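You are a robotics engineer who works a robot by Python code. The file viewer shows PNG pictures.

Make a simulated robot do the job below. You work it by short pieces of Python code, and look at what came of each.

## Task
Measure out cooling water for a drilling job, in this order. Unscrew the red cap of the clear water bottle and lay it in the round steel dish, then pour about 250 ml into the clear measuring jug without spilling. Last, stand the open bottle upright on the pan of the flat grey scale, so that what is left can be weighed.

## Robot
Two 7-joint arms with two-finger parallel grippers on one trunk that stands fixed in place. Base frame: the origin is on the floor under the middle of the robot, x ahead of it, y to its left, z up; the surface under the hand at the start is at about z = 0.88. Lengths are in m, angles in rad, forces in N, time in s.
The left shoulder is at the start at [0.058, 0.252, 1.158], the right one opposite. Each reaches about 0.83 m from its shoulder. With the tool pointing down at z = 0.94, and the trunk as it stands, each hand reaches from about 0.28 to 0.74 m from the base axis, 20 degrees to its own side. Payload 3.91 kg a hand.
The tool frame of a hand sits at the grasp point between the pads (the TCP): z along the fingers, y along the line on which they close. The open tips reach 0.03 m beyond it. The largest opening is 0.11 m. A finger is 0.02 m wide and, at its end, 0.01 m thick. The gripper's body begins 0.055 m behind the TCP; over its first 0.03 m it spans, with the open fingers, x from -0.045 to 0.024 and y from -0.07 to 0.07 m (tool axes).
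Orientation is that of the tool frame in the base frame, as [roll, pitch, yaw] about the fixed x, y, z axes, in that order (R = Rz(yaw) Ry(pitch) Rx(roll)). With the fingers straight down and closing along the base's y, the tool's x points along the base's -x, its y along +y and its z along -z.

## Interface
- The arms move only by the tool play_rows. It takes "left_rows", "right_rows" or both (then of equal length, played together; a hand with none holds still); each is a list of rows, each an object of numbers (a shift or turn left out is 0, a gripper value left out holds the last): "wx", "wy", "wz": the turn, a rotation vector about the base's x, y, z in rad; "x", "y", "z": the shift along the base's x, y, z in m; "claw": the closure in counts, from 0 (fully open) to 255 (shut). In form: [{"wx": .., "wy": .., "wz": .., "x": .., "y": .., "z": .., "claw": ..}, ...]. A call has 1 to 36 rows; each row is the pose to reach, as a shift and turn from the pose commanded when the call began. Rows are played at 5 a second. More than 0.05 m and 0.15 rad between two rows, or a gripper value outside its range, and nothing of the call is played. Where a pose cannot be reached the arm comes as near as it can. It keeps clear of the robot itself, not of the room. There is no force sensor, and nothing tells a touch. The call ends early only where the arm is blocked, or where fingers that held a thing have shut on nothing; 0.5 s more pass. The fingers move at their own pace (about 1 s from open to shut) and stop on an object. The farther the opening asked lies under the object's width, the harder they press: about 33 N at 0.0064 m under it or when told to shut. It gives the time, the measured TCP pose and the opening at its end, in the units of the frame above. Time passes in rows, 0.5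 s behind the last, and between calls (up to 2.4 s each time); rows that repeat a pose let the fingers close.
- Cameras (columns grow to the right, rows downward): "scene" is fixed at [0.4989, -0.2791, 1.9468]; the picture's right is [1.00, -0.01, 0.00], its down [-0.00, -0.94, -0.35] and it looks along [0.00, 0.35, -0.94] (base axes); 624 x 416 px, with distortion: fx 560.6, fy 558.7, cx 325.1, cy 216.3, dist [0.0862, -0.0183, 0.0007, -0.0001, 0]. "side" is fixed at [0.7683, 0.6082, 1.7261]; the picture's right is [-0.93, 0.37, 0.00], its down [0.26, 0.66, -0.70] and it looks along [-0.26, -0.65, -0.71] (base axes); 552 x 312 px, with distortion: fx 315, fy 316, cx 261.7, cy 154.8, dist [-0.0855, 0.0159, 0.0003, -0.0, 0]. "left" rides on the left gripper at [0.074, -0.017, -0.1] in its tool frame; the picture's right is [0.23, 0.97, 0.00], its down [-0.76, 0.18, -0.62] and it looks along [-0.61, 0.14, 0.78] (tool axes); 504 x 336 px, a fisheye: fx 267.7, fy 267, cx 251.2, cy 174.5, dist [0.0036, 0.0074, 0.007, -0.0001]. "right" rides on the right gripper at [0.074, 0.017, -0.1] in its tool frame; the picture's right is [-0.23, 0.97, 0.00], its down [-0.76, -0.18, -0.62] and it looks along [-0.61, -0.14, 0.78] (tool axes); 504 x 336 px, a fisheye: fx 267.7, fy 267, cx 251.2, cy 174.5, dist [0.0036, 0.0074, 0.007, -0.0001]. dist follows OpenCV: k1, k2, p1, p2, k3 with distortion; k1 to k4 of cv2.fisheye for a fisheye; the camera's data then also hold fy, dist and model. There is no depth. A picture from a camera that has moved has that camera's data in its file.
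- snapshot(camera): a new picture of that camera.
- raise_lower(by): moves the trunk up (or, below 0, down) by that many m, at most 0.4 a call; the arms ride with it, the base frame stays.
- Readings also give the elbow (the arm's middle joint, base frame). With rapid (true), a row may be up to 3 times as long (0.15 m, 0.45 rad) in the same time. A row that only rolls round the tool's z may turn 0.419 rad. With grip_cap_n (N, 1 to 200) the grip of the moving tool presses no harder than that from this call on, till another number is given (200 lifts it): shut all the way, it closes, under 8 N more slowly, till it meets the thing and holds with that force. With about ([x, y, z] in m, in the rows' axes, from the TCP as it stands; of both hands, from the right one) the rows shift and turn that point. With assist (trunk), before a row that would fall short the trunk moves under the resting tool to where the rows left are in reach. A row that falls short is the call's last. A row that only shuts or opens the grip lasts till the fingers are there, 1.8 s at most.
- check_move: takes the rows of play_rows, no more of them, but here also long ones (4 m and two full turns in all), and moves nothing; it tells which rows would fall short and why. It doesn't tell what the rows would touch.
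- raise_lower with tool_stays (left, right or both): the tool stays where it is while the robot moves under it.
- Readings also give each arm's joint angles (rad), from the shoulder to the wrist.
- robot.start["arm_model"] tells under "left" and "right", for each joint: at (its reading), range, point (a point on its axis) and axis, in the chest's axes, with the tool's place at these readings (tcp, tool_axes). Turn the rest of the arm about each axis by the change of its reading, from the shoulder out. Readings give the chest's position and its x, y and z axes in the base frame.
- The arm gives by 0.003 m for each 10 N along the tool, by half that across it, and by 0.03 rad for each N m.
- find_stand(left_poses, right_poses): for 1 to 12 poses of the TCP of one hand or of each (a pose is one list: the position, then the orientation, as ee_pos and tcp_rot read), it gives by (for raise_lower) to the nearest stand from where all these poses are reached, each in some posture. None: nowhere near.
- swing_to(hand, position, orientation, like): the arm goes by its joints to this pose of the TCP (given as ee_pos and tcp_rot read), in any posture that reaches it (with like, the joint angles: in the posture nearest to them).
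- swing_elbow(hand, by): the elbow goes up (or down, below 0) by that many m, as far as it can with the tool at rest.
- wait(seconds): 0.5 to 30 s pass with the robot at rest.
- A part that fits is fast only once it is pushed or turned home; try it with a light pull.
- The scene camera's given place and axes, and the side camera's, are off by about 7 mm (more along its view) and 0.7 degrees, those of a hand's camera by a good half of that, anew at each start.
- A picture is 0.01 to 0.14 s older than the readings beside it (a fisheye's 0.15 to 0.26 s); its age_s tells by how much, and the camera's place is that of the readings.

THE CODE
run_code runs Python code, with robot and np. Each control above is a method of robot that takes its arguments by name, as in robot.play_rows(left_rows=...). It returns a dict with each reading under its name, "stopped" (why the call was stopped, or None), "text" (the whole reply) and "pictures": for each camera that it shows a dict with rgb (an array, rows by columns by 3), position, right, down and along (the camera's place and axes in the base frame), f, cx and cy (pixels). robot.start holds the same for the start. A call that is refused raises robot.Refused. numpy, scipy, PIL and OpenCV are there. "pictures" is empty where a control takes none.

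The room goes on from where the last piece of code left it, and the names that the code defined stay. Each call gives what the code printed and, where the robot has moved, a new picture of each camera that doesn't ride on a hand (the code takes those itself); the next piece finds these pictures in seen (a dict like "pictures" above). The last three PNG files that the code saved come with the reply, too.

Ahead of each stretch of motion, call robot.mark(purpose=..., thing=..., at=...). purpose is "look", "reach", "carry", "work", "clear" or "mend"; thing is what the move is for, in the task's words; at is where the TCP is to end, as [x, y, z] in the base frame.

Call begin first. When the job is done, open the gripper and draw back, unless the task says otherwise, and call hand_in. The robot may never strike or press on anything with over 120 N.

Request:
begin()

```text
The code runs in /workdir/runs/start0.
t: 0.0
left_ee_pos: [0.3583, 0.2412, 1.3028]
left_tcp_rot: [-3.141, 0.0, 3.141]
left_grip_width: 0.1101
left_joint angles: [0.18, 2.44, 0.908, 1.782, 2.51, -1.749, 0.827]
left_elbow: [0.1445, 0.4476, 1.4144]
right_ee_pos: [0.358, -0.0721, 1.2783]
right_tcp_rot: [3.141, 0.001, 3.137]
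right_grip_width: 0.1101
right_joint angles: [2.503, 0.36, -1.183, 1.702, -0.974, 2.011, -1.566]
right_elbow: [0.3362, -0.3454, 1.3244]
trunk travel left (down, up): [-0.42, 0.095]
chest position: [0.0396, 0.0004, 1.1676]
chest axes: [[0.9085, -0.0002, -0.4179], [0.0002, 1.0, 0.0], [0.4179, -0.0001, 0.9085]]
at 0 s; pictures: scene, side
```

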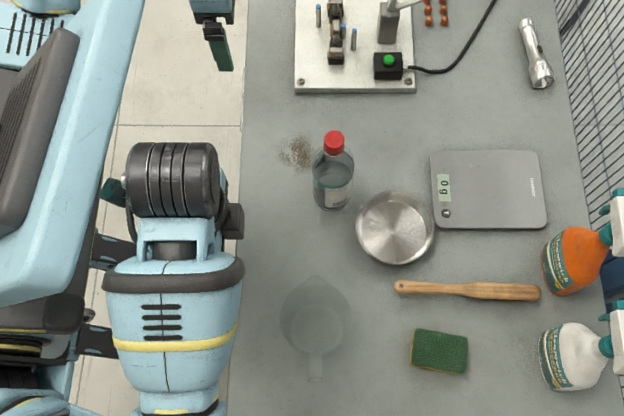

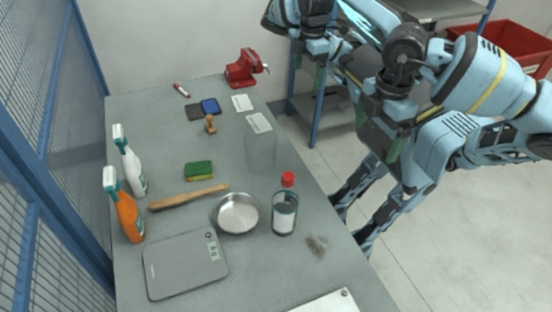

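```python
import cv2, json
from PIL import Image
s=robot.start
print(s.keys())
print(s['arm_model'])
def up(rgb,box,k,name):
    x0,y0,x1,y1=box
    im=Image.fromarray(np.asarray(rgb).astype(np.uint8)[y0:y1,x0:x1]).resize(((x1-x0)*k,(y1-y0)*k),Image.BICUBIC)
    im.save(name)
P0=s['pictures']
print({k:{a:b for a,b in v.items() if a!='rgb'} for k,v in P0.items()})
up(P0['scene']['rgb'],(260,110,570,400),4,'a.png')
up(P0['side']['rgb'],(130,100,340,310),5,'b.png')
L=robot.snapshot(camera='left');R=robot.snapshot(camera='right')
print(L.keys())
Image.fromarray(np.vstack([L['pictures']['left']['rgb'],R['pictures']['right']['rgb']])).resize((1008,1344)).save('c.png')
```

```text
dict_keys(['stopped', 'text', 't', 'left_ee_pos', 'left_tcp_rot', 'left_grip_width', 'left_joint angles', 'left_elbow', 'right_ee_pos', 'right_tcp_rot', 'right_grip_width', 'right_joint angles', 'right_elbow', 'trunk travel left (down, up)', 'chest position', 'chest axes', 'pictures', 'arm_model'])
{'left': {'at': [0.17907, 2.44032, 0.90827, 1.78181, 2.51013, -1.74812, 0.82676], 'range': [[-1.15192, 2.96706], [-0.40143, 2.56563], [-2.56563, 2.56563], [0.03491, 2.51327], [-2.86234, 2.86234], [-2.00713, 2.00713], [-3.00197, 3.00197]], 'point': [[0.02, 0.182, 0.0], [0.02, 0.252, 0.0], [0.0064, 0.3164, 0.0751], [-0.0098, 0.4487, 0.2685], [0.0417, 0.3926, 0.3375], [0.1528, 0.2413, 0.4293], [0.1758, 0.2413, 0.3793]], 'axis': [[0.0, -1.0, 0.0], [0.984, 0.0, 0.178], [0.136, -0.6452, -0.7518], [0.8465, 0.4699, -0.2502], [-0.5318, 0.7242, -0.4391], [-0.6684, -0.6773, -0.3075], [-0.4182, 0.0002, 0.9084]], 'slides': [False, False, False, False, False, False, False], 'tcp': [0.2322, 0.2413, 0.2567], 'tool_axes': [[-0.9084, 0.0, -0.4182], [0.0001, 1.0, -0.0002], [0.4182, -0.0002, -0.9084]]}, 'right': {'at': [2.50245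, 0.35901, -1.18264, 1.701, -0.97354, 2.00992, -1.56573], 'range': [[-1.15192, 2.96706], [-0.40143, 2.56563], [-2.56563, 2.56563], [0.03491, 2.51327], [-2.86234, 2.86234], [-2.00713, 2.00713], [-3.00197, 3.00197]], 'point': [[0.02, -0.182, 0.0], [0.02, -0.252, 0.0], [0.0758, -0.2871, 0.075], [0.2026, -0.343, 0.2647], [0.201, -0.2611, 0.3268], [0.1631, -0.0721, 0.4072], [0.1861, -0.072, 0.3573]], 'axis': [[0.0, -1.0, 0.0], [0.8026, 0.0, -0.5965], [0.5585, -0.3514, 0.7514], [-0.8222, -0.3543, 0.4454], [-0.1812, 0.9049, 0.3852], [-0.9085, -0.0041, -0.4178], [0.4178, 0.0005, -0.9085]], 'slides': [False, False, False, False, False, False, False], 'tcp': [0.2425, -0.072, 0.2346], 'tool_axes': [[-0.9085, 0.0009, -0.4178], [0.0006, 1.0, 0.0009], [0.4178, 0.0005, -0.9085]]}}
{'scene': {'position': array([ 0.4989, -0.2791,  1.9468]), 'right': array([ 1.    , -0.0052,  0.    ]), 'down': array([-0.0049, -0.9383, -0.3458]), 'along': array([ 0.0018,  0.3458, -0.9383]), 'f': 560.6, 'cx': 325.1, 'cy': 216.3, 'fy': 558.7, 'dist': array([ 0.0862, -0.0183,  0.0007, -0.0001,  0.    ]), 'model': 'radial', 'age_s': 0.029}, 'right': {'position': array([ 0.2846, -0.0554,  1.3786]), 'right': array([ 2.278e-01,  9.737e-01, -6.000e-04]), 'down': array([ 0.7613, -0.1777,  0.6236]), 'along': array([ 0.6072, -0.1425, -0.7817]), 'f': 267.7, 'cx': 251.2, 'cy': 174.5, 'fy': 267.0, 'dist': array([ 0.0036,  0.0074,  0.007 , -0.0001]), 'model': 'fisheye', 'age_s': 0.172}, 'left': {'position': array([0.2838, 0.225 , 1.4038]), 'right': array([-2.268e-01,  9.739e-01, -5.000e-04]), 'down': array([0.7617, 0.1778, 0.623 ]), 'along': array([ 0.6069,  0.1409, -0.7822]), 'f': 267.7, 'cx': 251.2, 'cy': 174.5, 'fy': 267.0, 'dist': array([ 0.0036,  0.0074,  0.007 , -0.0001]), 'model': 'fisheye', 'age_s': 0.219}, 'side':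 {'position': array([0.7683, 0.6082, 1.7261]), 'right': array([-0.9304,  0.3665,  0.    ]), 'down': array([ 0.2612,  0.6632, -0.7014]), 'along': array([-0.2571, -0.6526, -0.7128]), 'f': 315.0, 'cx': 261.7, 'cy': 154.8, 'fy': 316.0, 'dist': array([-0.0855,  0.0159,  0.0003, -0.    ,  0.    ]), 'model': 'radial', 'age_s': 0.033}}
dict_keys(['stopped', 'text', 'taken', 'pictures'])
at 0 s; pictures: a.png, b.png, c.png
```

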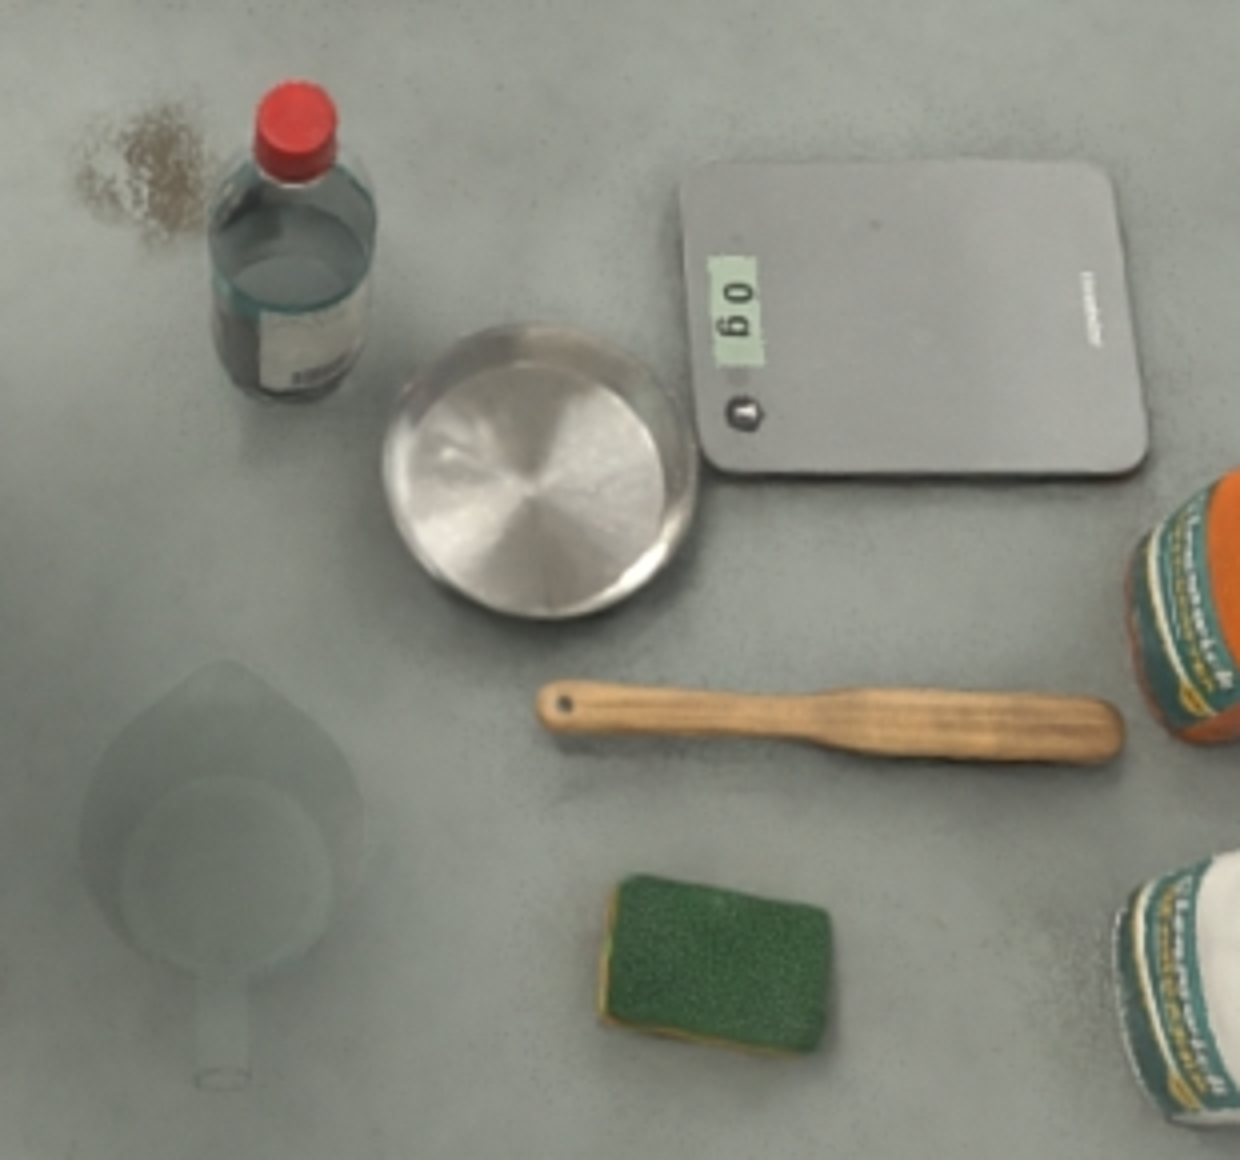

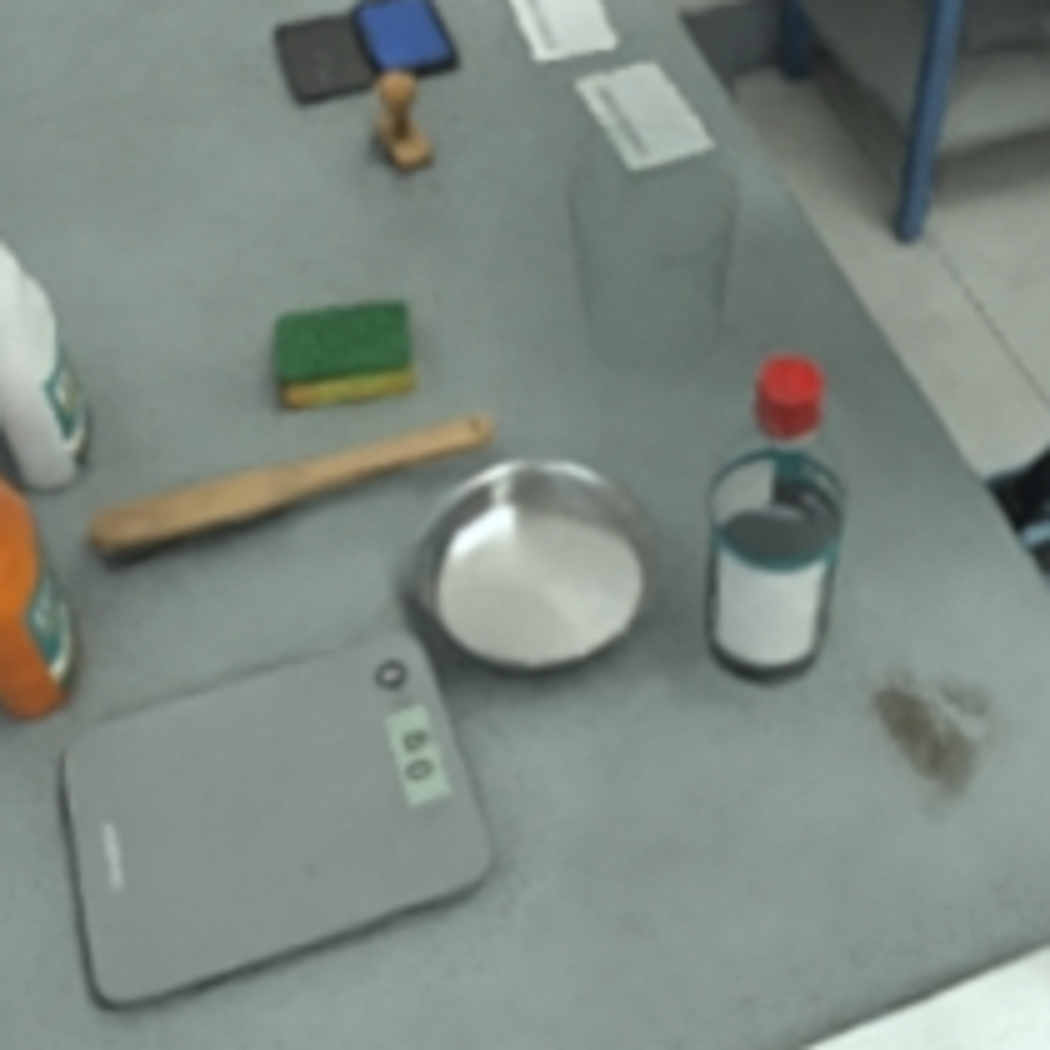

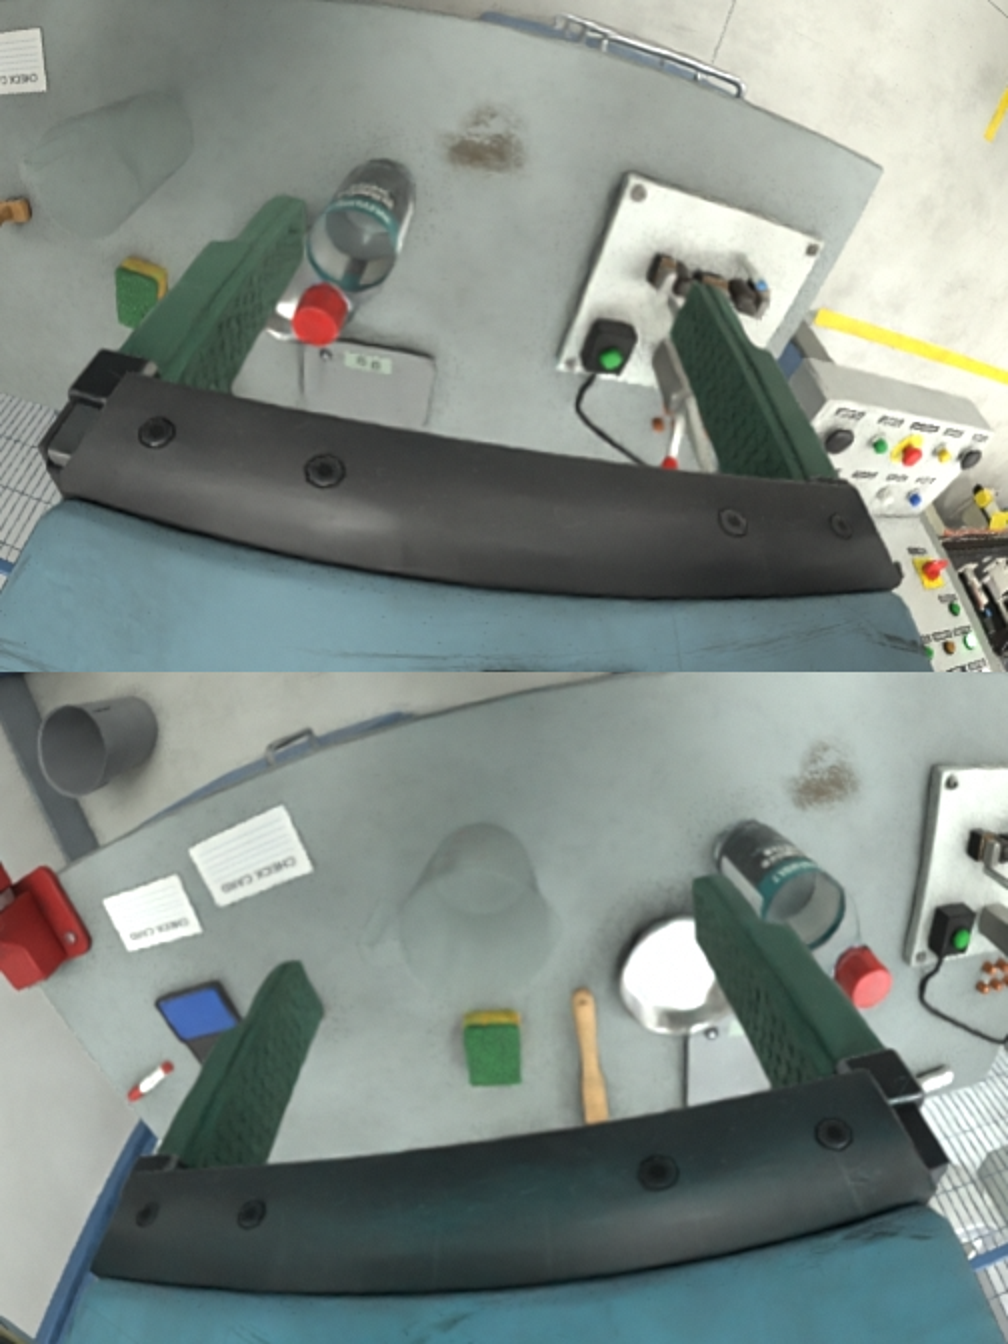

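```python
from scipy.spatial.transform import Rotation as Rot
from scipy.optimize import least_squares
from PIL import ImageDraw
def Kof(c): return np.array([[c['f'],0,c['cx']],[0,c['fy'],c['cy']],[0,0,1.]])
def Rof(c):
    M=np.array([c['right'],c['down'],c['along']],float)
    u,_,vt=np.linalg.svd(M); return u@vt
def proj(c,P):
    P=np.atleast_2d(np.array(P,float)); Q=(P-c['position'])@Rof(c).T
    if c['model']=='fisheye':
        uv,_=cv2.fisheye.projectPoints(Q.reshape(-1,1,3),np.zeros(3),np.zeros(3),Kof(c),np.array(c['dist'],float))
    else:
        uv,_=cv2.projectPoints(Q.reshape(-1,1,3),np.zeros(3),np.zeros(3),Kof(c),np.array(c['dist'],float))
    return uv.reshape(-1,2)
def ray(c,uv):
    p=np.array(uv,float).reshape(-1,1,2)
    if c['model']=='fisheye': n=cv2.fisheye.undistortPoints(p,Kof(c),np.array(c['dist'],float))
    else: n=cv2.undistortPoints(p,Kof(c),np.array(c['dist'],float))
    d=np.r_[n.reshape(2),1]@Rof(c); return d/np.linalg.norm(d)
def onz(c,uv,z):
    d=ray(c,uv); return c['position']+d*(z-c['position'][2])/d[2]
def tri(obs):
    A=np.zeros((3,3));b=np.zeros(3)
    for c,uv in obs:
        d=ray(c,uv);M=np.eye(3)-np.outer(d,d);A+=M;b+=M@c['position']
    p=np.linalg.solve(A,b)
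    return p,[np.round(proj(c,p)[0]-uv,1) for c,uv in obs]
def zoom(c,box,k,name=None,curves=[],step=10,gain=None):
    x0,y0,x1,y1=box
    a=np.asarray(c['rgb']).astype(float)[y0:y1,x0:x1]
    if gain:
        m=np.median(a,axis=(0,1)); a=(a-m)*gain+128
    im=Image.fromarray(np.clip(a,0,255).astype(np.uint8)).resize(((x1-x0)*k,(y1-y0)*k),Image.BICUBIC)
    d=ImageDraw.Draw(im)
    if step:
        for x in range((x0//step+1)*step,x1,step):
            X=(x-x0+.5)*k; d.line([(X,0),(X,8)],fill=(255,255,0)); d.text((X-8,9),str(x),fill=(255,255,0))
            for y in range((y0//step+1)*step,y1,step):
                Y=(y-y0+.5)*k; d.ellipse([X-1,Y-1,X+1,Y+1],fill=(255,255,0))
        for y in range((y0//step+1)*step,y1,step):
            Y=(y-y0+.5)*k; d.line([(0,Y),(8,Y)],fill=(255,255,0)); d.text((10,Y-5),str(y),fill=(255,255,0))
    for cu in curves:
        uv=proj(c,cu); pts=[((u-x0+.5)*k,(v-y0+.5)*k) for u,v in uv]
        for X,Y in pts: d.ellipse([X-1,Y-1,X+1,Y+1],fill=(255,0,255))
    if name: im.save(name)
    return im
def circ(p,r,n=48,R=np.eye(3)):
    t=np.linspace(0,2*np.pi,n,endpoint=False); return np.array(p)+np.c_[r*np.cos(t),r*np.sin(t),0*t]@R.T
def avg(cam,n=8):
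    ps=[robot.snapshot(camera=cam)['pictures'][cam] for i in range(n)]
    c=dict(ps[0]); c['rgb']=np.mean([p['rgb'].astype(float) for p in ps],0); 
    return c
A0={k:avg(k,6) for k in ['scene','side','left','right']}
print(np.abs(A0['scene']['rgb']-P0['scene']['rgb']).mean())
zoom(A0['scene'],(0,0,624,416),2,'a.png',step=50)
zoom(A0['side'],(90,40,400,312),4,'b.png',step=20)
zoom(A0['scene'],(290,120,380,220),11,'c.png')
```

```text
1.5223276045090948
at 0 s; pictures: a.png, b.png, c.png
```

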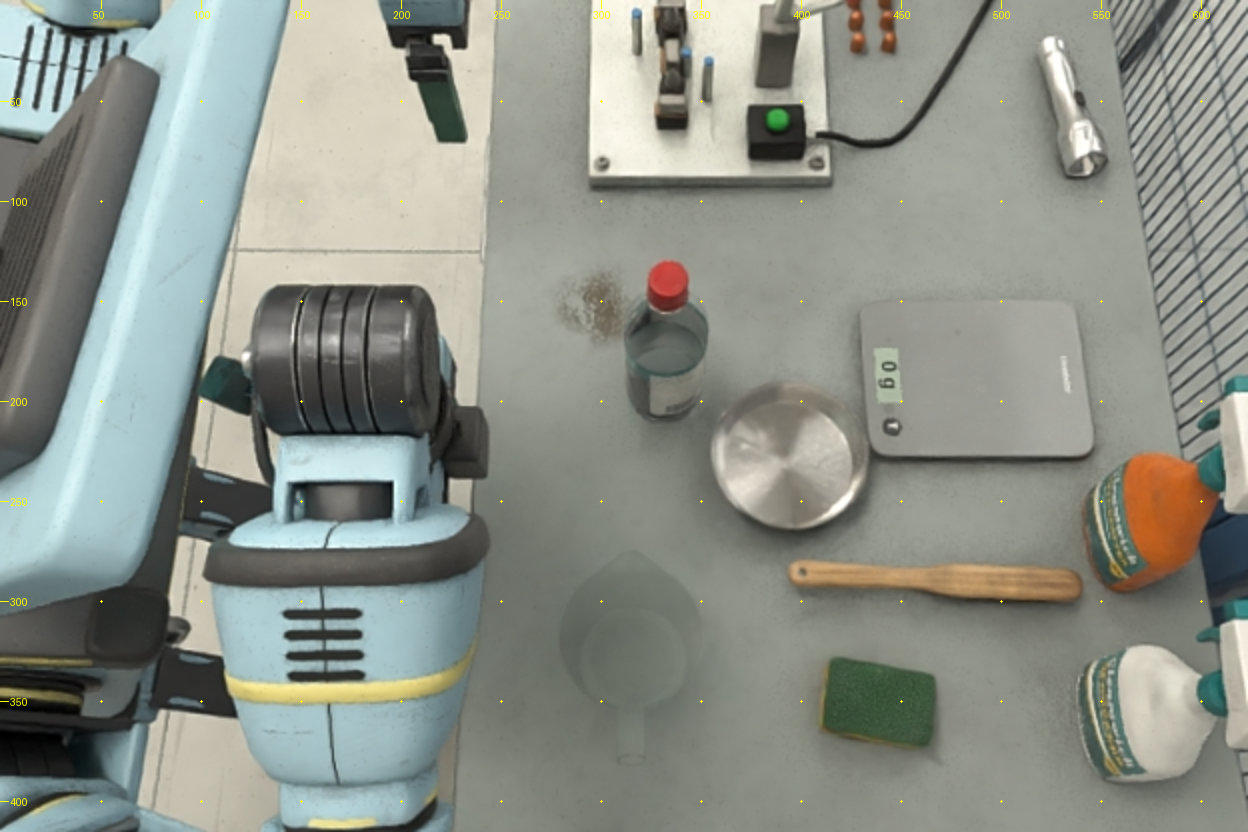

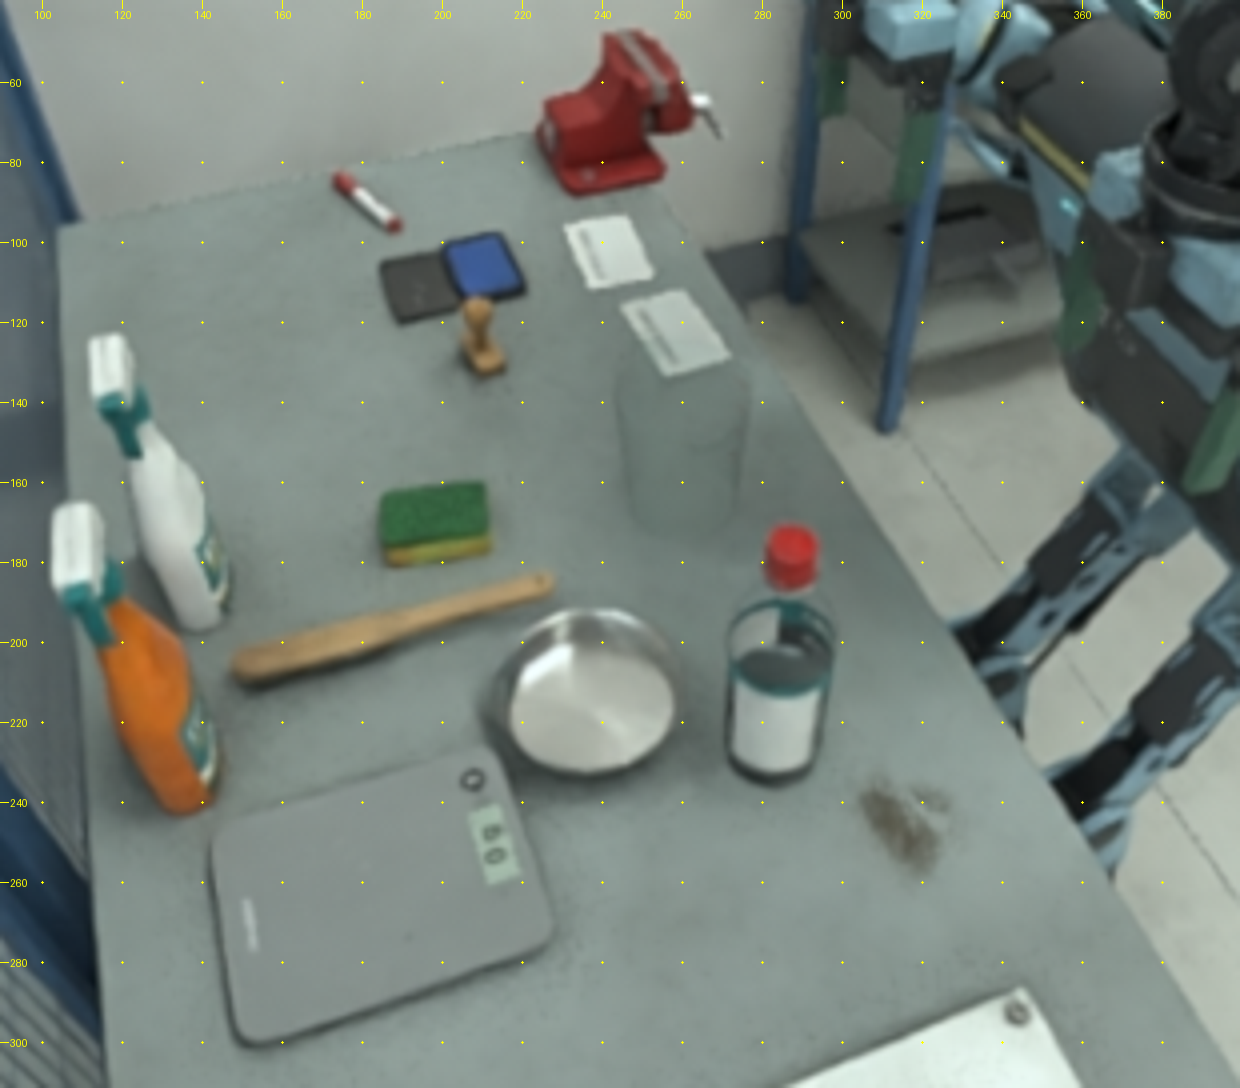

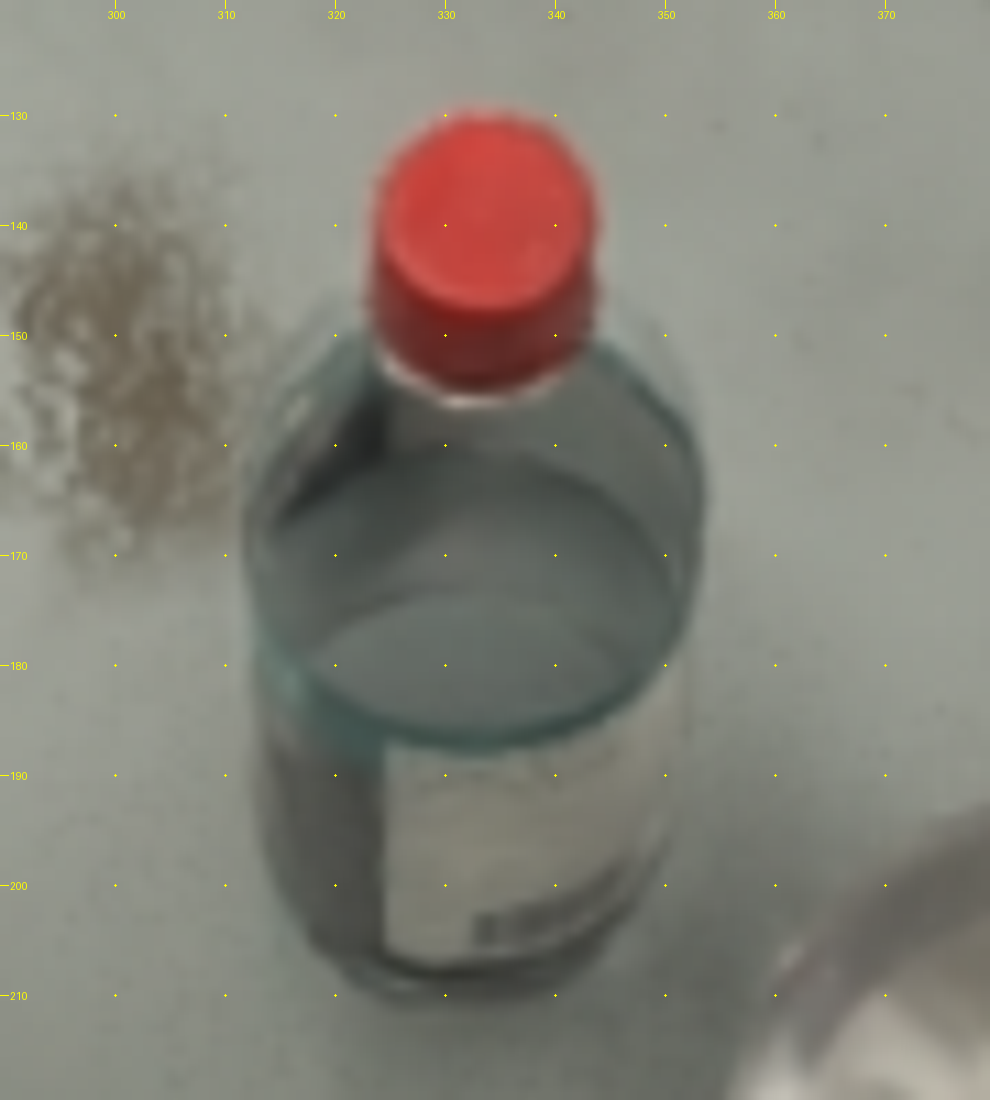

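```python
zoom(A0['left'],(0,0,340,230),4,'a.png',step=20)
zoom(A0['right'],(170,20,504,240),4,'b.png',step=20)
zoom(A0['side'],(255,160,315,245),13,'c.png')
```

```text
at 0 s; pictures: a.png, b.png, c.png
```

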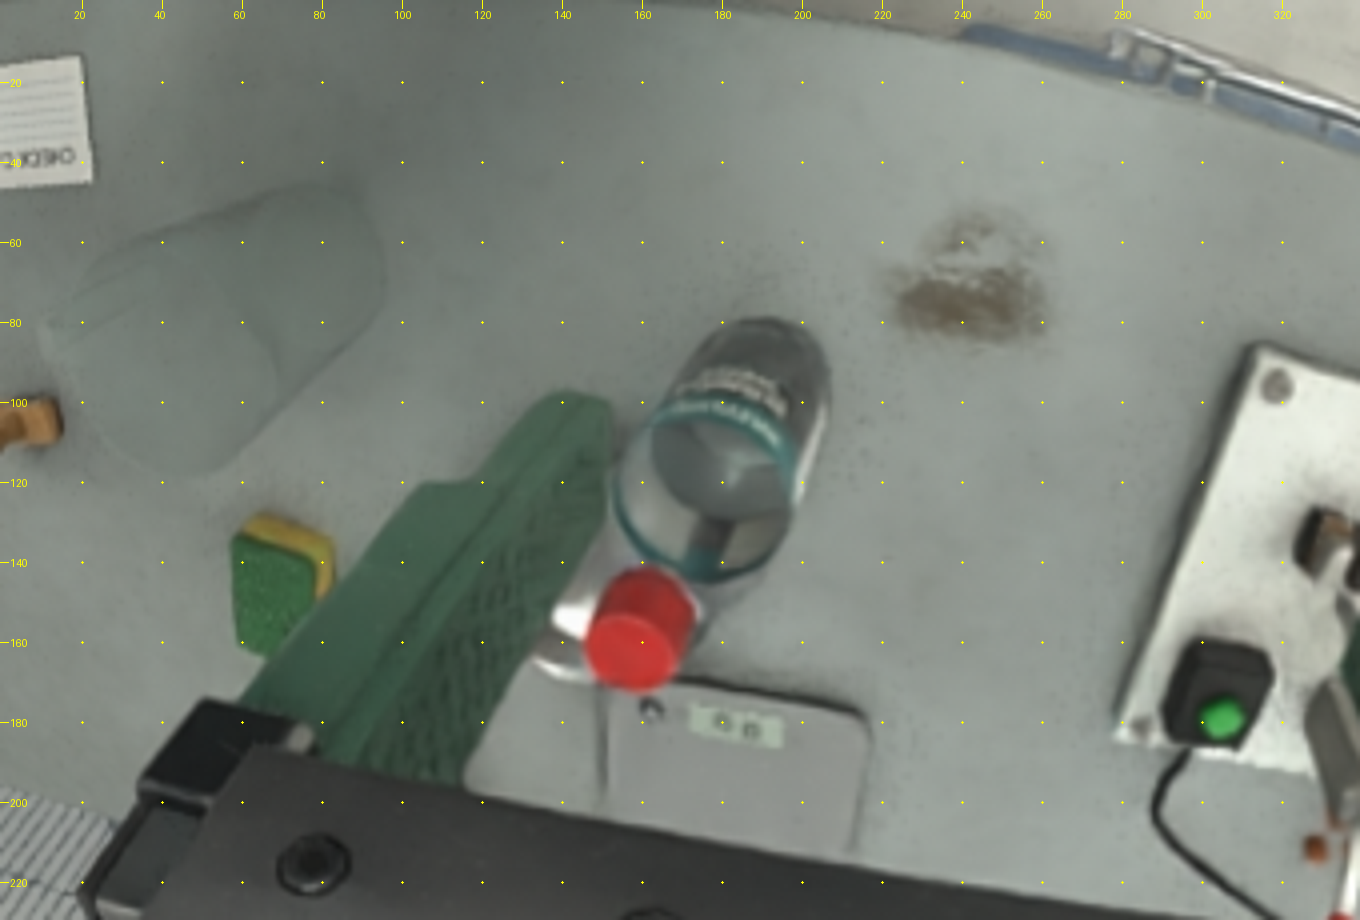

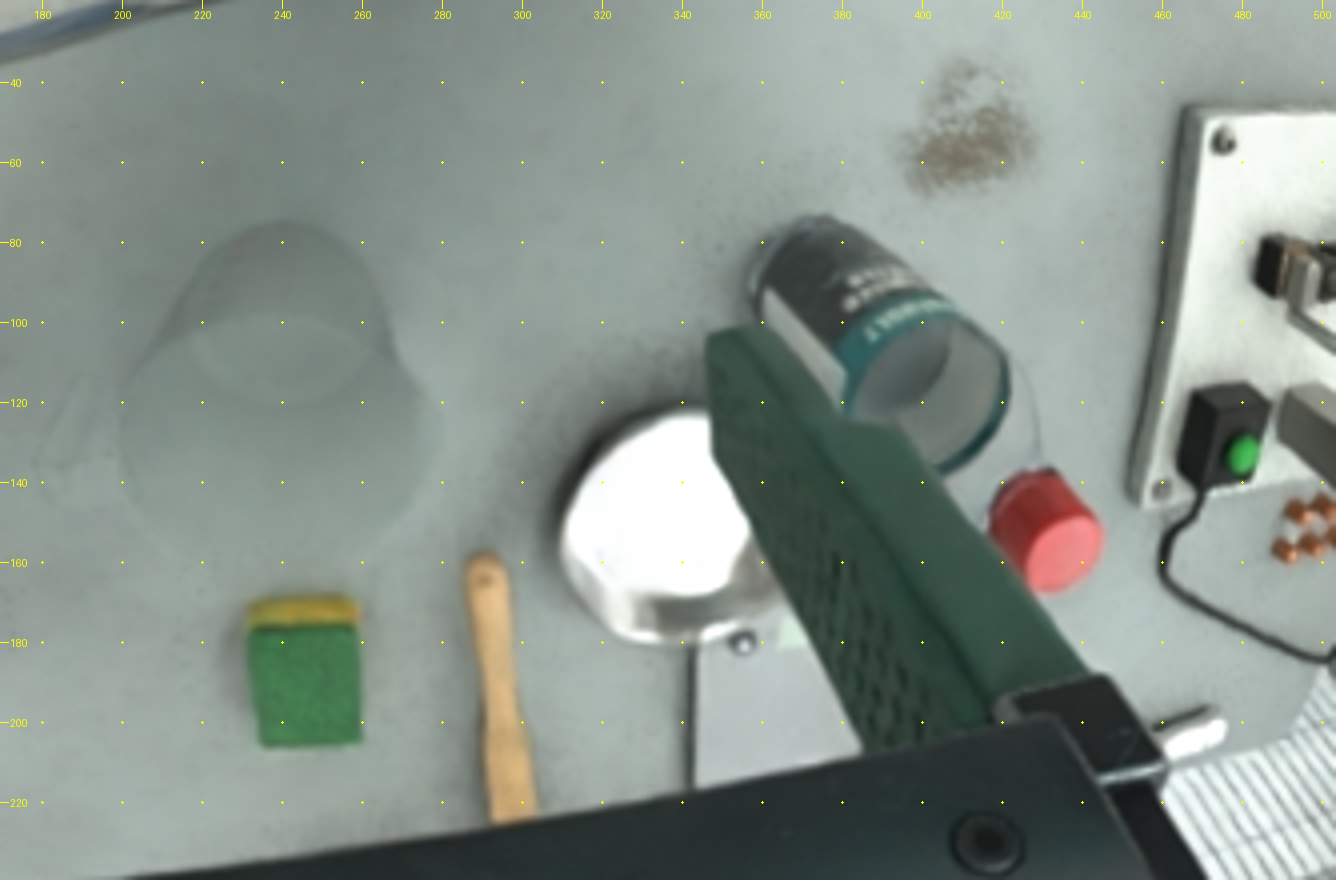

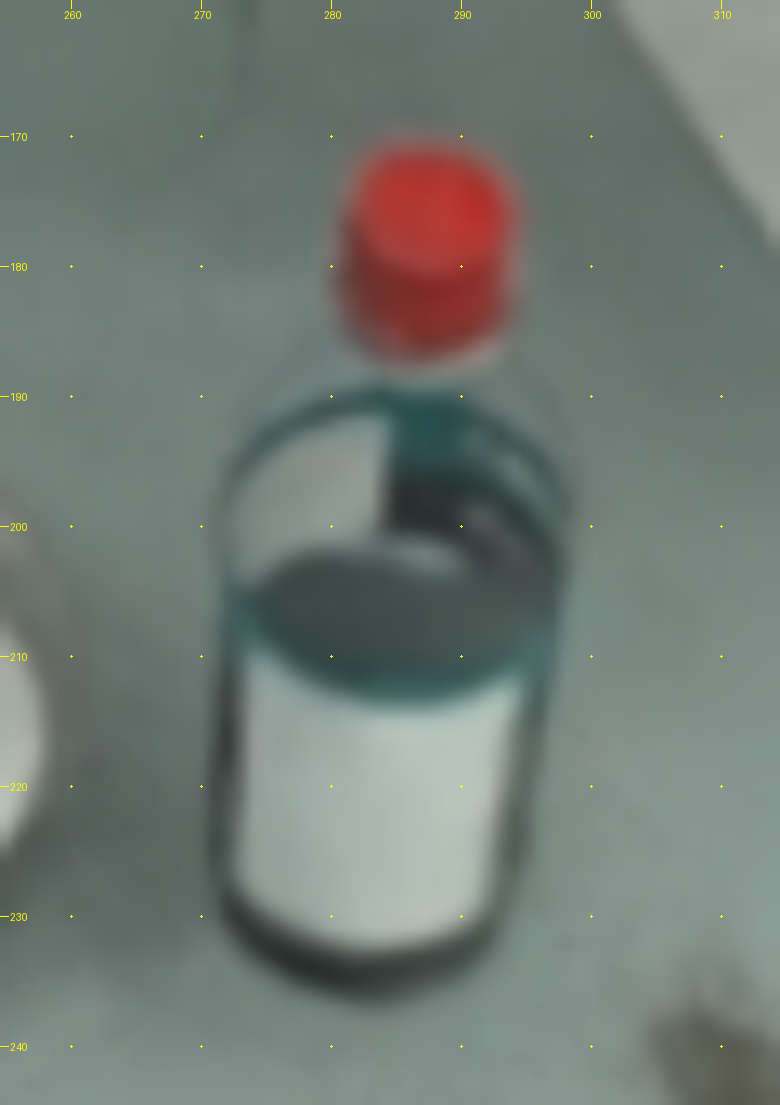

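```python
F={
'cap':dict(scene=(333.7,138.6),side=(287.6,175.3),left=(157.3,163.0),right=(435.0,157.5)),
'knob':dict(scene=(445,212.7),side=(207.6,234.3),left=(162.2,176.6),right=(355,180)),
's1':dict(scene=(300.3,81),side=(343.6,292.9),left=(318.4,95.8),right=(475.2,54.7)),
's2':dict(scene=(407.5,80.7),left=(284.8,181),right=(459.7,141.8)),
'green':dict(scene=(388.2,59.5),left=(305,179),right=(480,132.8)),
'hole':dict(scene=(400.8,285.3),side=(224.5,184.5),right=(290.8,164.3)),
'c1':dict(side=(272,128.5),left=(19.7,13.3),right=(141.7,66.8)),
'c2':dict(side=(256.3,133.3),left=(22.7,44.8),right=(156.7,99.8)),
'c3':dict(side=(244.5,116),right=(107,116.3)),
'c4':dict(side=(260.3,111.7),right=(94.5,88)),
'zero':dict(scene=(444,182.8),side=(213.2,253.4),left=(187.2,182)),
}
for k,o in F.items():
    p,e=tri([(A0[c],np.array(uv)) for c,uv in o.items()]); print(k,p.round(4),e)
lp=np.array(s['left_ee_pos']);rp=np.array(s['right_ee_pos'])
def tips(p,R=np.diag([-1,1,-1.]),w=.055):
    return [np.array([p+R@np.array([a,sg*b,.03]) for a in (-.01,.01) for b in (w,w+.01)]) for sg in(-1,1)]
zoom(A0['scene'],(190,10,250,80),12,'a.png',curves=tips(lp))
zoom(A0['side'],(280,40,420,180),8,'b.png',curves=tips(lp)+tips(rp))
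i1=zoom(A0['left'],(100,80,400,190),4,curves=tips(lp),step=20);i2=zoom(A0['right'],(100,80,400,190),4,curves=tips(rp),step=20)
Image.fromarray(np.vstack([i1,i2])).save('c.png')
```

```text
cap [0.5138 0.1514 1.1249] [array([-0.9,  4.9]), array([1.7, 0.3]), array([2.3, 2.9]), array([1.2, 2.1])]
knob [0.7365 0.1034 0.9003] [array([-1. ,  4.5]), array([1.6, 0.5]), array([1.5, 1.7]), array([0.9, 1.6])]
s1 [0.4481 0.4056 0.9025] [array([-0.4,  5.6]), array([4. , 0.6]), array([1.2, 2.6]), array([0.6, 2.7])]
s2 [0.6779 0.4083 0.9002] [array([-1.3,  4.8]), array([2.5, 1.2]), array([1. , 1.3])]
green [0.6346 0.4404 0.9337] [array([-1. ,  4.2]), array([2.5, 0.9]), array([0.7, 1.4])]
hole [ 0.6394 -0.0454  0.9191] [array([-0.8,  3.6]), array([0.8, 0.5]), array([2.5, 1.8])]
c1 [ 0.3598 -0.3038  0.8676] [array([ 0.7, -0. ]), array([1.1, 1.3]), array([-1.6,  0.4])]
c2 [ 0.4353 -0.2951  0.8745] [array([ 0.2, -0.3]), array([1. , 0.9]), array([-0.9, -0.5])]
c3 [ 0.4396 -0.4355  0.8611] [array([-0.3, -0.3]), array([ 0.4, -0.6])]
c4 [ 0.3655 -0.431   0.8652] [array([0., 0.]), array([-0. ,  0.1])]
zero [0.739  0.1692 0.904 ] [array([-0.9,  3.2]), array([1.2, 0.2]), array([1.3, 2.6])]
at 0 s; pictures: a.png, b.png, c.png
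```

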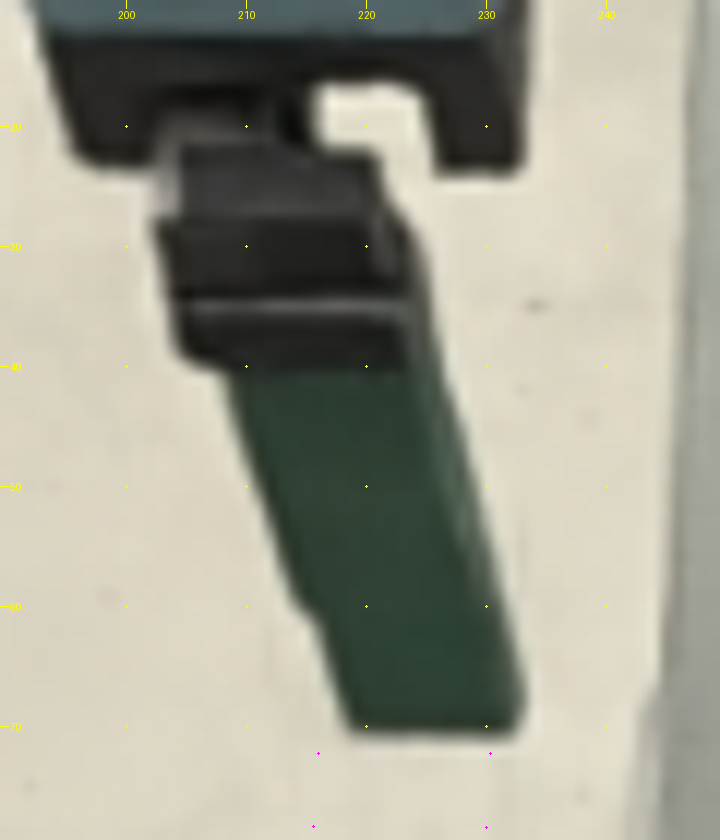

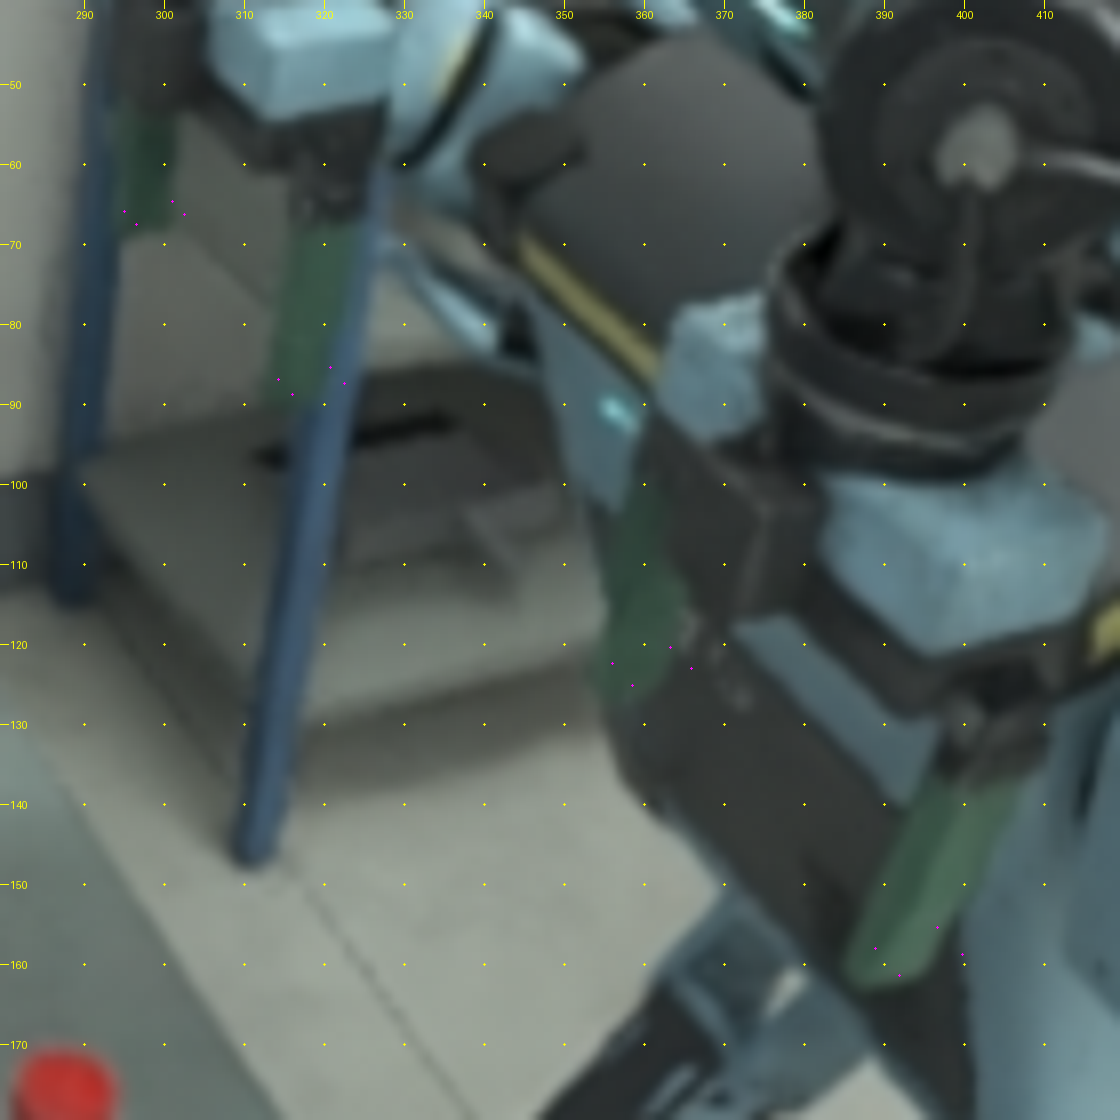

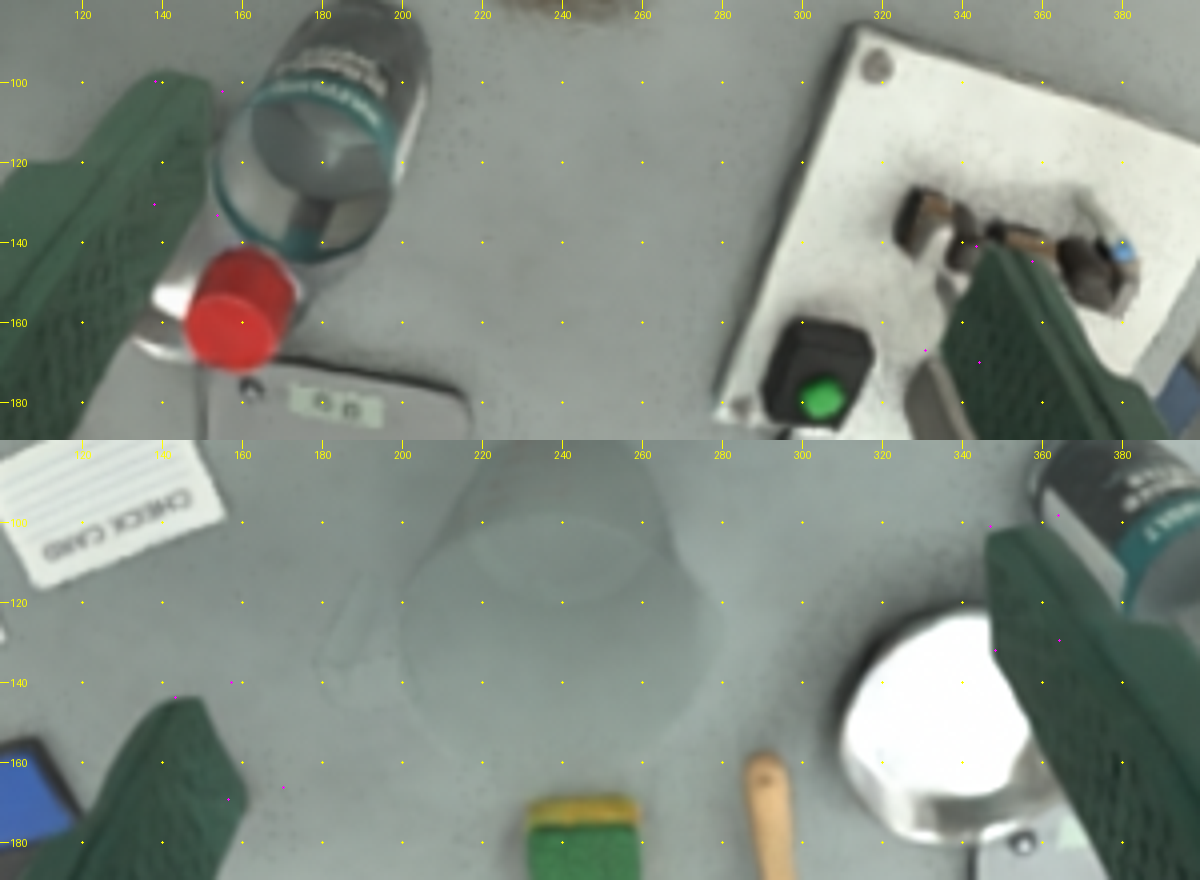

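```python
cams=['scene','side','left','right']
def corr(c,x):
    # x: shift (cam axes) and rotvec (cam axes)
    R=Rof(c); d=dict(c); d['position']=c['position']+x[:3]@R
    Rn=Rot.from_rotvec(x[3:6]).as_matrix().T@R
    d['right'],d['down'],d['along']=Rn; return d
names=list(F)
Rl=Rot.from_euler('xyz',s['left_tcp_rot']).as_matrix();Rr=Rot.from_euler('xyz',s['right_tcp_rot']).as_matrix()
def res(x):
    C={k:corr(A0[k],x[6*i:6*i+6]) for i,k in enumerate(cams)}
    r=[]
    for i,k in enumerate(cams):
        f=1 if i<2 else .55
        r+=list(x[6*i:6*i+3]/(np.array([.004,.004,.006])*f))+list(x[6*i+3:6*i+6]/(.0075*f))
    dw,dz,zt=x[24:27]; r+=[dw/.002,dz/.002,(zt-.88)/.004]
    pts=x[27:].reshape(-1,3)
    for n,p in zip(names,pts):
        for c,uv in F[n].items(): r+=list((proj(C[c],p)[0]-uv)/.5)
        if n[0]=='c' and n!='cap': r.append((p[2]-zt)/.001)
    w=.055+dw;z=.03+dz
    for c,p0,R,loc,uv,sg in [('scene',lp,Rl,(0,-.065,z),(225.3,70.7),1.2),('side',lp,Rl,(0,.065,z),(391.8,162),1),('side',lp,Rl,(0,-w,z),(359.7,126.7),1.3),('side',rp,Rr,(0,-w,z),(297.5,68.5),1.3),
        ('left',lp,Rl,(0,-w,z),(151.6,115.7),1.5),('left',lp,Rl,(0,w,z),(340.5,153.8),1.5),('right',rp,Rr,(0,-w,z),(155.5,156),1.5),('right',rp,Rr,(0,w,z),(346.7,118.3),1.5)]:
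        r+=list((proj(C[c],p0+R@np.array(loc))[0]-uv)/sg)
    return np.array(r)
x0=np.r_[np.zeros(26),.88,np.concatenate([tri([(A0[c],np.array(uv)) for c,uv in F[n].items()])[0] for n in names])]
sol=least_squares(res,x0,x_scale=.01)
X=sol.x; print(sol.cost,len(sol.fun)); print(X[:24].reshape(4,6).round(4),X[24:27])
cov=np.linalg.inv(sol.jac.T@sol.jac); sd=np.sqrt(np.diag(cov))
for n,p,e in zip(names,X[27:].reshape(-1,3),sd[27:].reshape(-1,3)): print(n,p.round(4),e.round(4))
CX={k:X[6*i:6*i+6].copy() for i,k in enumerate(cams)}
C0={k:corr(A0[k],CX[k]) for k in cams}
def shot(k,n=4): return corr(avg(k,n),CX[k])
print(np.round(sol.fun,1))
```

```text
16.04561518438644 115
[[-0.0033  0.0012  0.0053 -0.0087 -0.0014 -0.0005]
 [ 0.0014 -0.001  -0.0064  0.0021  0.0055 -0.0083]
 [-0.001   0.001   0.0022  0.0008  0.0042 -0.0013]
 [ 0.0029 -0.0009  0.0018 -0.0014 -0.0015  0.0032]] [ 1.16141141e-03 -6.52148706e-04  8.81671055e-01]
cap [0.5103 0.1492 1.1251] [0.0011 0.0008 0.0018]
knob [0.7328 0.102  0.8993] [0.0021 0.0014 0.0028]
s1 [0.4447 0.4031 0.9024] [0.0015 0.0016 0.003 ]
s2 [0.6736 0.4021 0.9029] [0.0024 0.0022 0.0037]
green [0.63   0.4327 0.9373] [0.0022 0.0023 0.0036]
hole [ 0.635  -0.0482  0.9182] [0.0019 0.0014 0.0028]
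c1 [ 0.3585 -0.2901  0.8817] [0.0016 0.0025 0.0032]
c2 [ 0.4339 -0.2867  0.8822] [0.0017 0.0025 0.0032]
c3 [ 0.435  -0.4179  0.8812] [0.002  0.0034 0.0032]
c4 [ 0.3632 -0.4148  0.8817] [0.0019 0.0034 0.0032]
zero [0.7353 0.1668 0.8987] [0.0021 0.0015 0.003 ]
[-0.8  0.3  0.9 -1.2 -0.2 -0.1  0.4 -0.2 -1.1  0.3  0.7 -1.1 -0.4  0.5
  0.7  0.2  1.  -0.3  1.3 -0.4  0.5 -0.3 -0.4  0.8  0.6 -0.3  0.4 -0.2
 -0.2 -0.3  0.7 -0.4 -0.2  0.2  0.2  0.4 -0.1  0.4 -0.1  0.1 -0.2 -0.2
  0.1  0.5  0.7  1.1 -0.5  0.7  0.7 -0.5 -0.  -0.   0.5  0.3  0.   0.3
  0.2  0.1 -0.5 -0.3 -0.6 -0.1  0.3 -0.5  0.  -0.6  0.2  0.1  0.2  0.9
  0.9 -0.   0.6 -0.5 -0.1  0.1 -1.3  0.7  0.2  0.2 -0.4 -0.9  0.5  0.5
 -1.8  0.7  0.2 -0.5  0.3  0.2 -0.1  0.2 -0.  -0.1 -0.4 -0.7 -0.2 -0.1
 -0.5 -0.2  0.3  0.2  0.  -0.6 -0.7  0.2 -0.  -0.1  0.2  0.   0.1  0.9
 -0.1  0.1 -0.3]
at 0 s; pictures: none, as the robot has not moved
```

```python
def fitcirc(obs,x0,fix=None):
    def f(x):
        if fix is not None: x=np.r_[fix,x]
        r=[]
        for c,pts in obs:
            uv=proj(c,circ(x[:3],x[3],720))
            for p in pts:
                d=np.linalg.norm(uv-p,axis=1);i=d.argmin();t=uv[(i+1)%720]-uv[i-1];t/=np.linalg.norm(t);e=p-uv[i]
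                r.append(t[0]*e[1]-t[1]*e[0])
        return r
    so=least_squares(f,x0,x_scale=.01,diff_step=1e-4); return so.x.round(4),np.round(so.fun,1)
sc,sd_,le,ri=[C0[k] for k in cams]
print('captop',fitcirc([(sc,[(323.7,139),(343.7,139),(333.7,129.7),(333.7,147.7)]),(le,[(145.7,162),(169,164),(157,172.3),(157.5,153.3)]),(ri,[(445,155),(425,159),(432,167),(437,147.5)])],[.51,.149,1.125,.016]))
print('capbot',fitcirc([(sc,[(333,155.3),(323.2,147),(343.5,147)]),(le,[(161,141.3),(173,152)]),(ri,[(417,150),(430,136.7)]),(sd_,[(286.5,187.5)])],[1.1,.016],fix=[.5103,.1492]))
print('labeltop',fitcirc([(sc,[(312,168),(353.5,167),(332.5,186),(345,151.5),(321,151)]),(le,[(152.5,122),(176,145),(197,126),(175,103.5)]),(ri,[(422,117),(404,97.5),(382,118),(410,136)]),(sd_,[(285,189.5),(271.5,200),(297.7,203),(285,211.5)])],[.51,.149,1.02,.036]))
print('water',fitcirc([(sc,[(332,160.5),(343,164),(350,172),(320,163.5)]),(le,[(180,128.5),(168,124),(162.5,113),(191,126)]),(ri,[(407,107),(401,119),(392,124)]),(sd_,[(284,200.7),(276,203),(294,204)])],[.96,.035],fix=[.5103,.1492]))
print('bottom',fitcirc([(sc,[(331,211.5),(318,205),(346,204)]),(le,[(191,78.5),(205,87)]),(ri,[(373,73),(357,88)]),(sd_,[(283,237)])],[.89,.035],fix=[.5103,.1492]))
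zoom(sc,(265,260,365,395),8,'a.png',gain=5)
i1=zoom(ri,(170,65,290,175),6,gain=5);i2=zoom(le,(0,30,120,130),6,gain=5)
Image.fromarray(np.vstack([i1,i2])).save('b.png')
zoom(sd_,(230,100,295,185),12,'c.png',gain=5)
```

```text
captop (array([0.5105, 0.1492, 1.1248, 0.0165]), array([-0.1, -0.1, -0.2,  0. ,  0. ,  0.1, -0.1, -0.4,  0.4,  0.3, -0.2,
        0.1]))
capbot (array([1.0986, 0.0168]), array([ 0.3,  0.2,  0.1,  0.5, -0.5, -0.8,  0.1,  0.1]))
labeltop (array([0.5096, 0.1481, 1.0193, 0.0385]), array([-0.9, -0.3, -0.2, -0.3, -0.6, -0.1,  0.6, -0.1,  0.2,  0.8,  1.4,
        0.2,  0.5, -0.1, -0.4, -0.8, -0.3]))
water (array([0.973 , 0.0338]), array([-0.4, -0.7,  0.2,  0.9, -0.8,  0.7,  0.8, -1.5,  0.1,  0.2, -0.2,
        0. , -0.1,  1.3]))
bottom (array([0.8846, 0.0368]), array([ 0.7,  0.3, -0.5,  0.2, -0.3,  0.3, -0.5, -0.2]))
at 0 s; pictures: a.png, b.png, c.png
```

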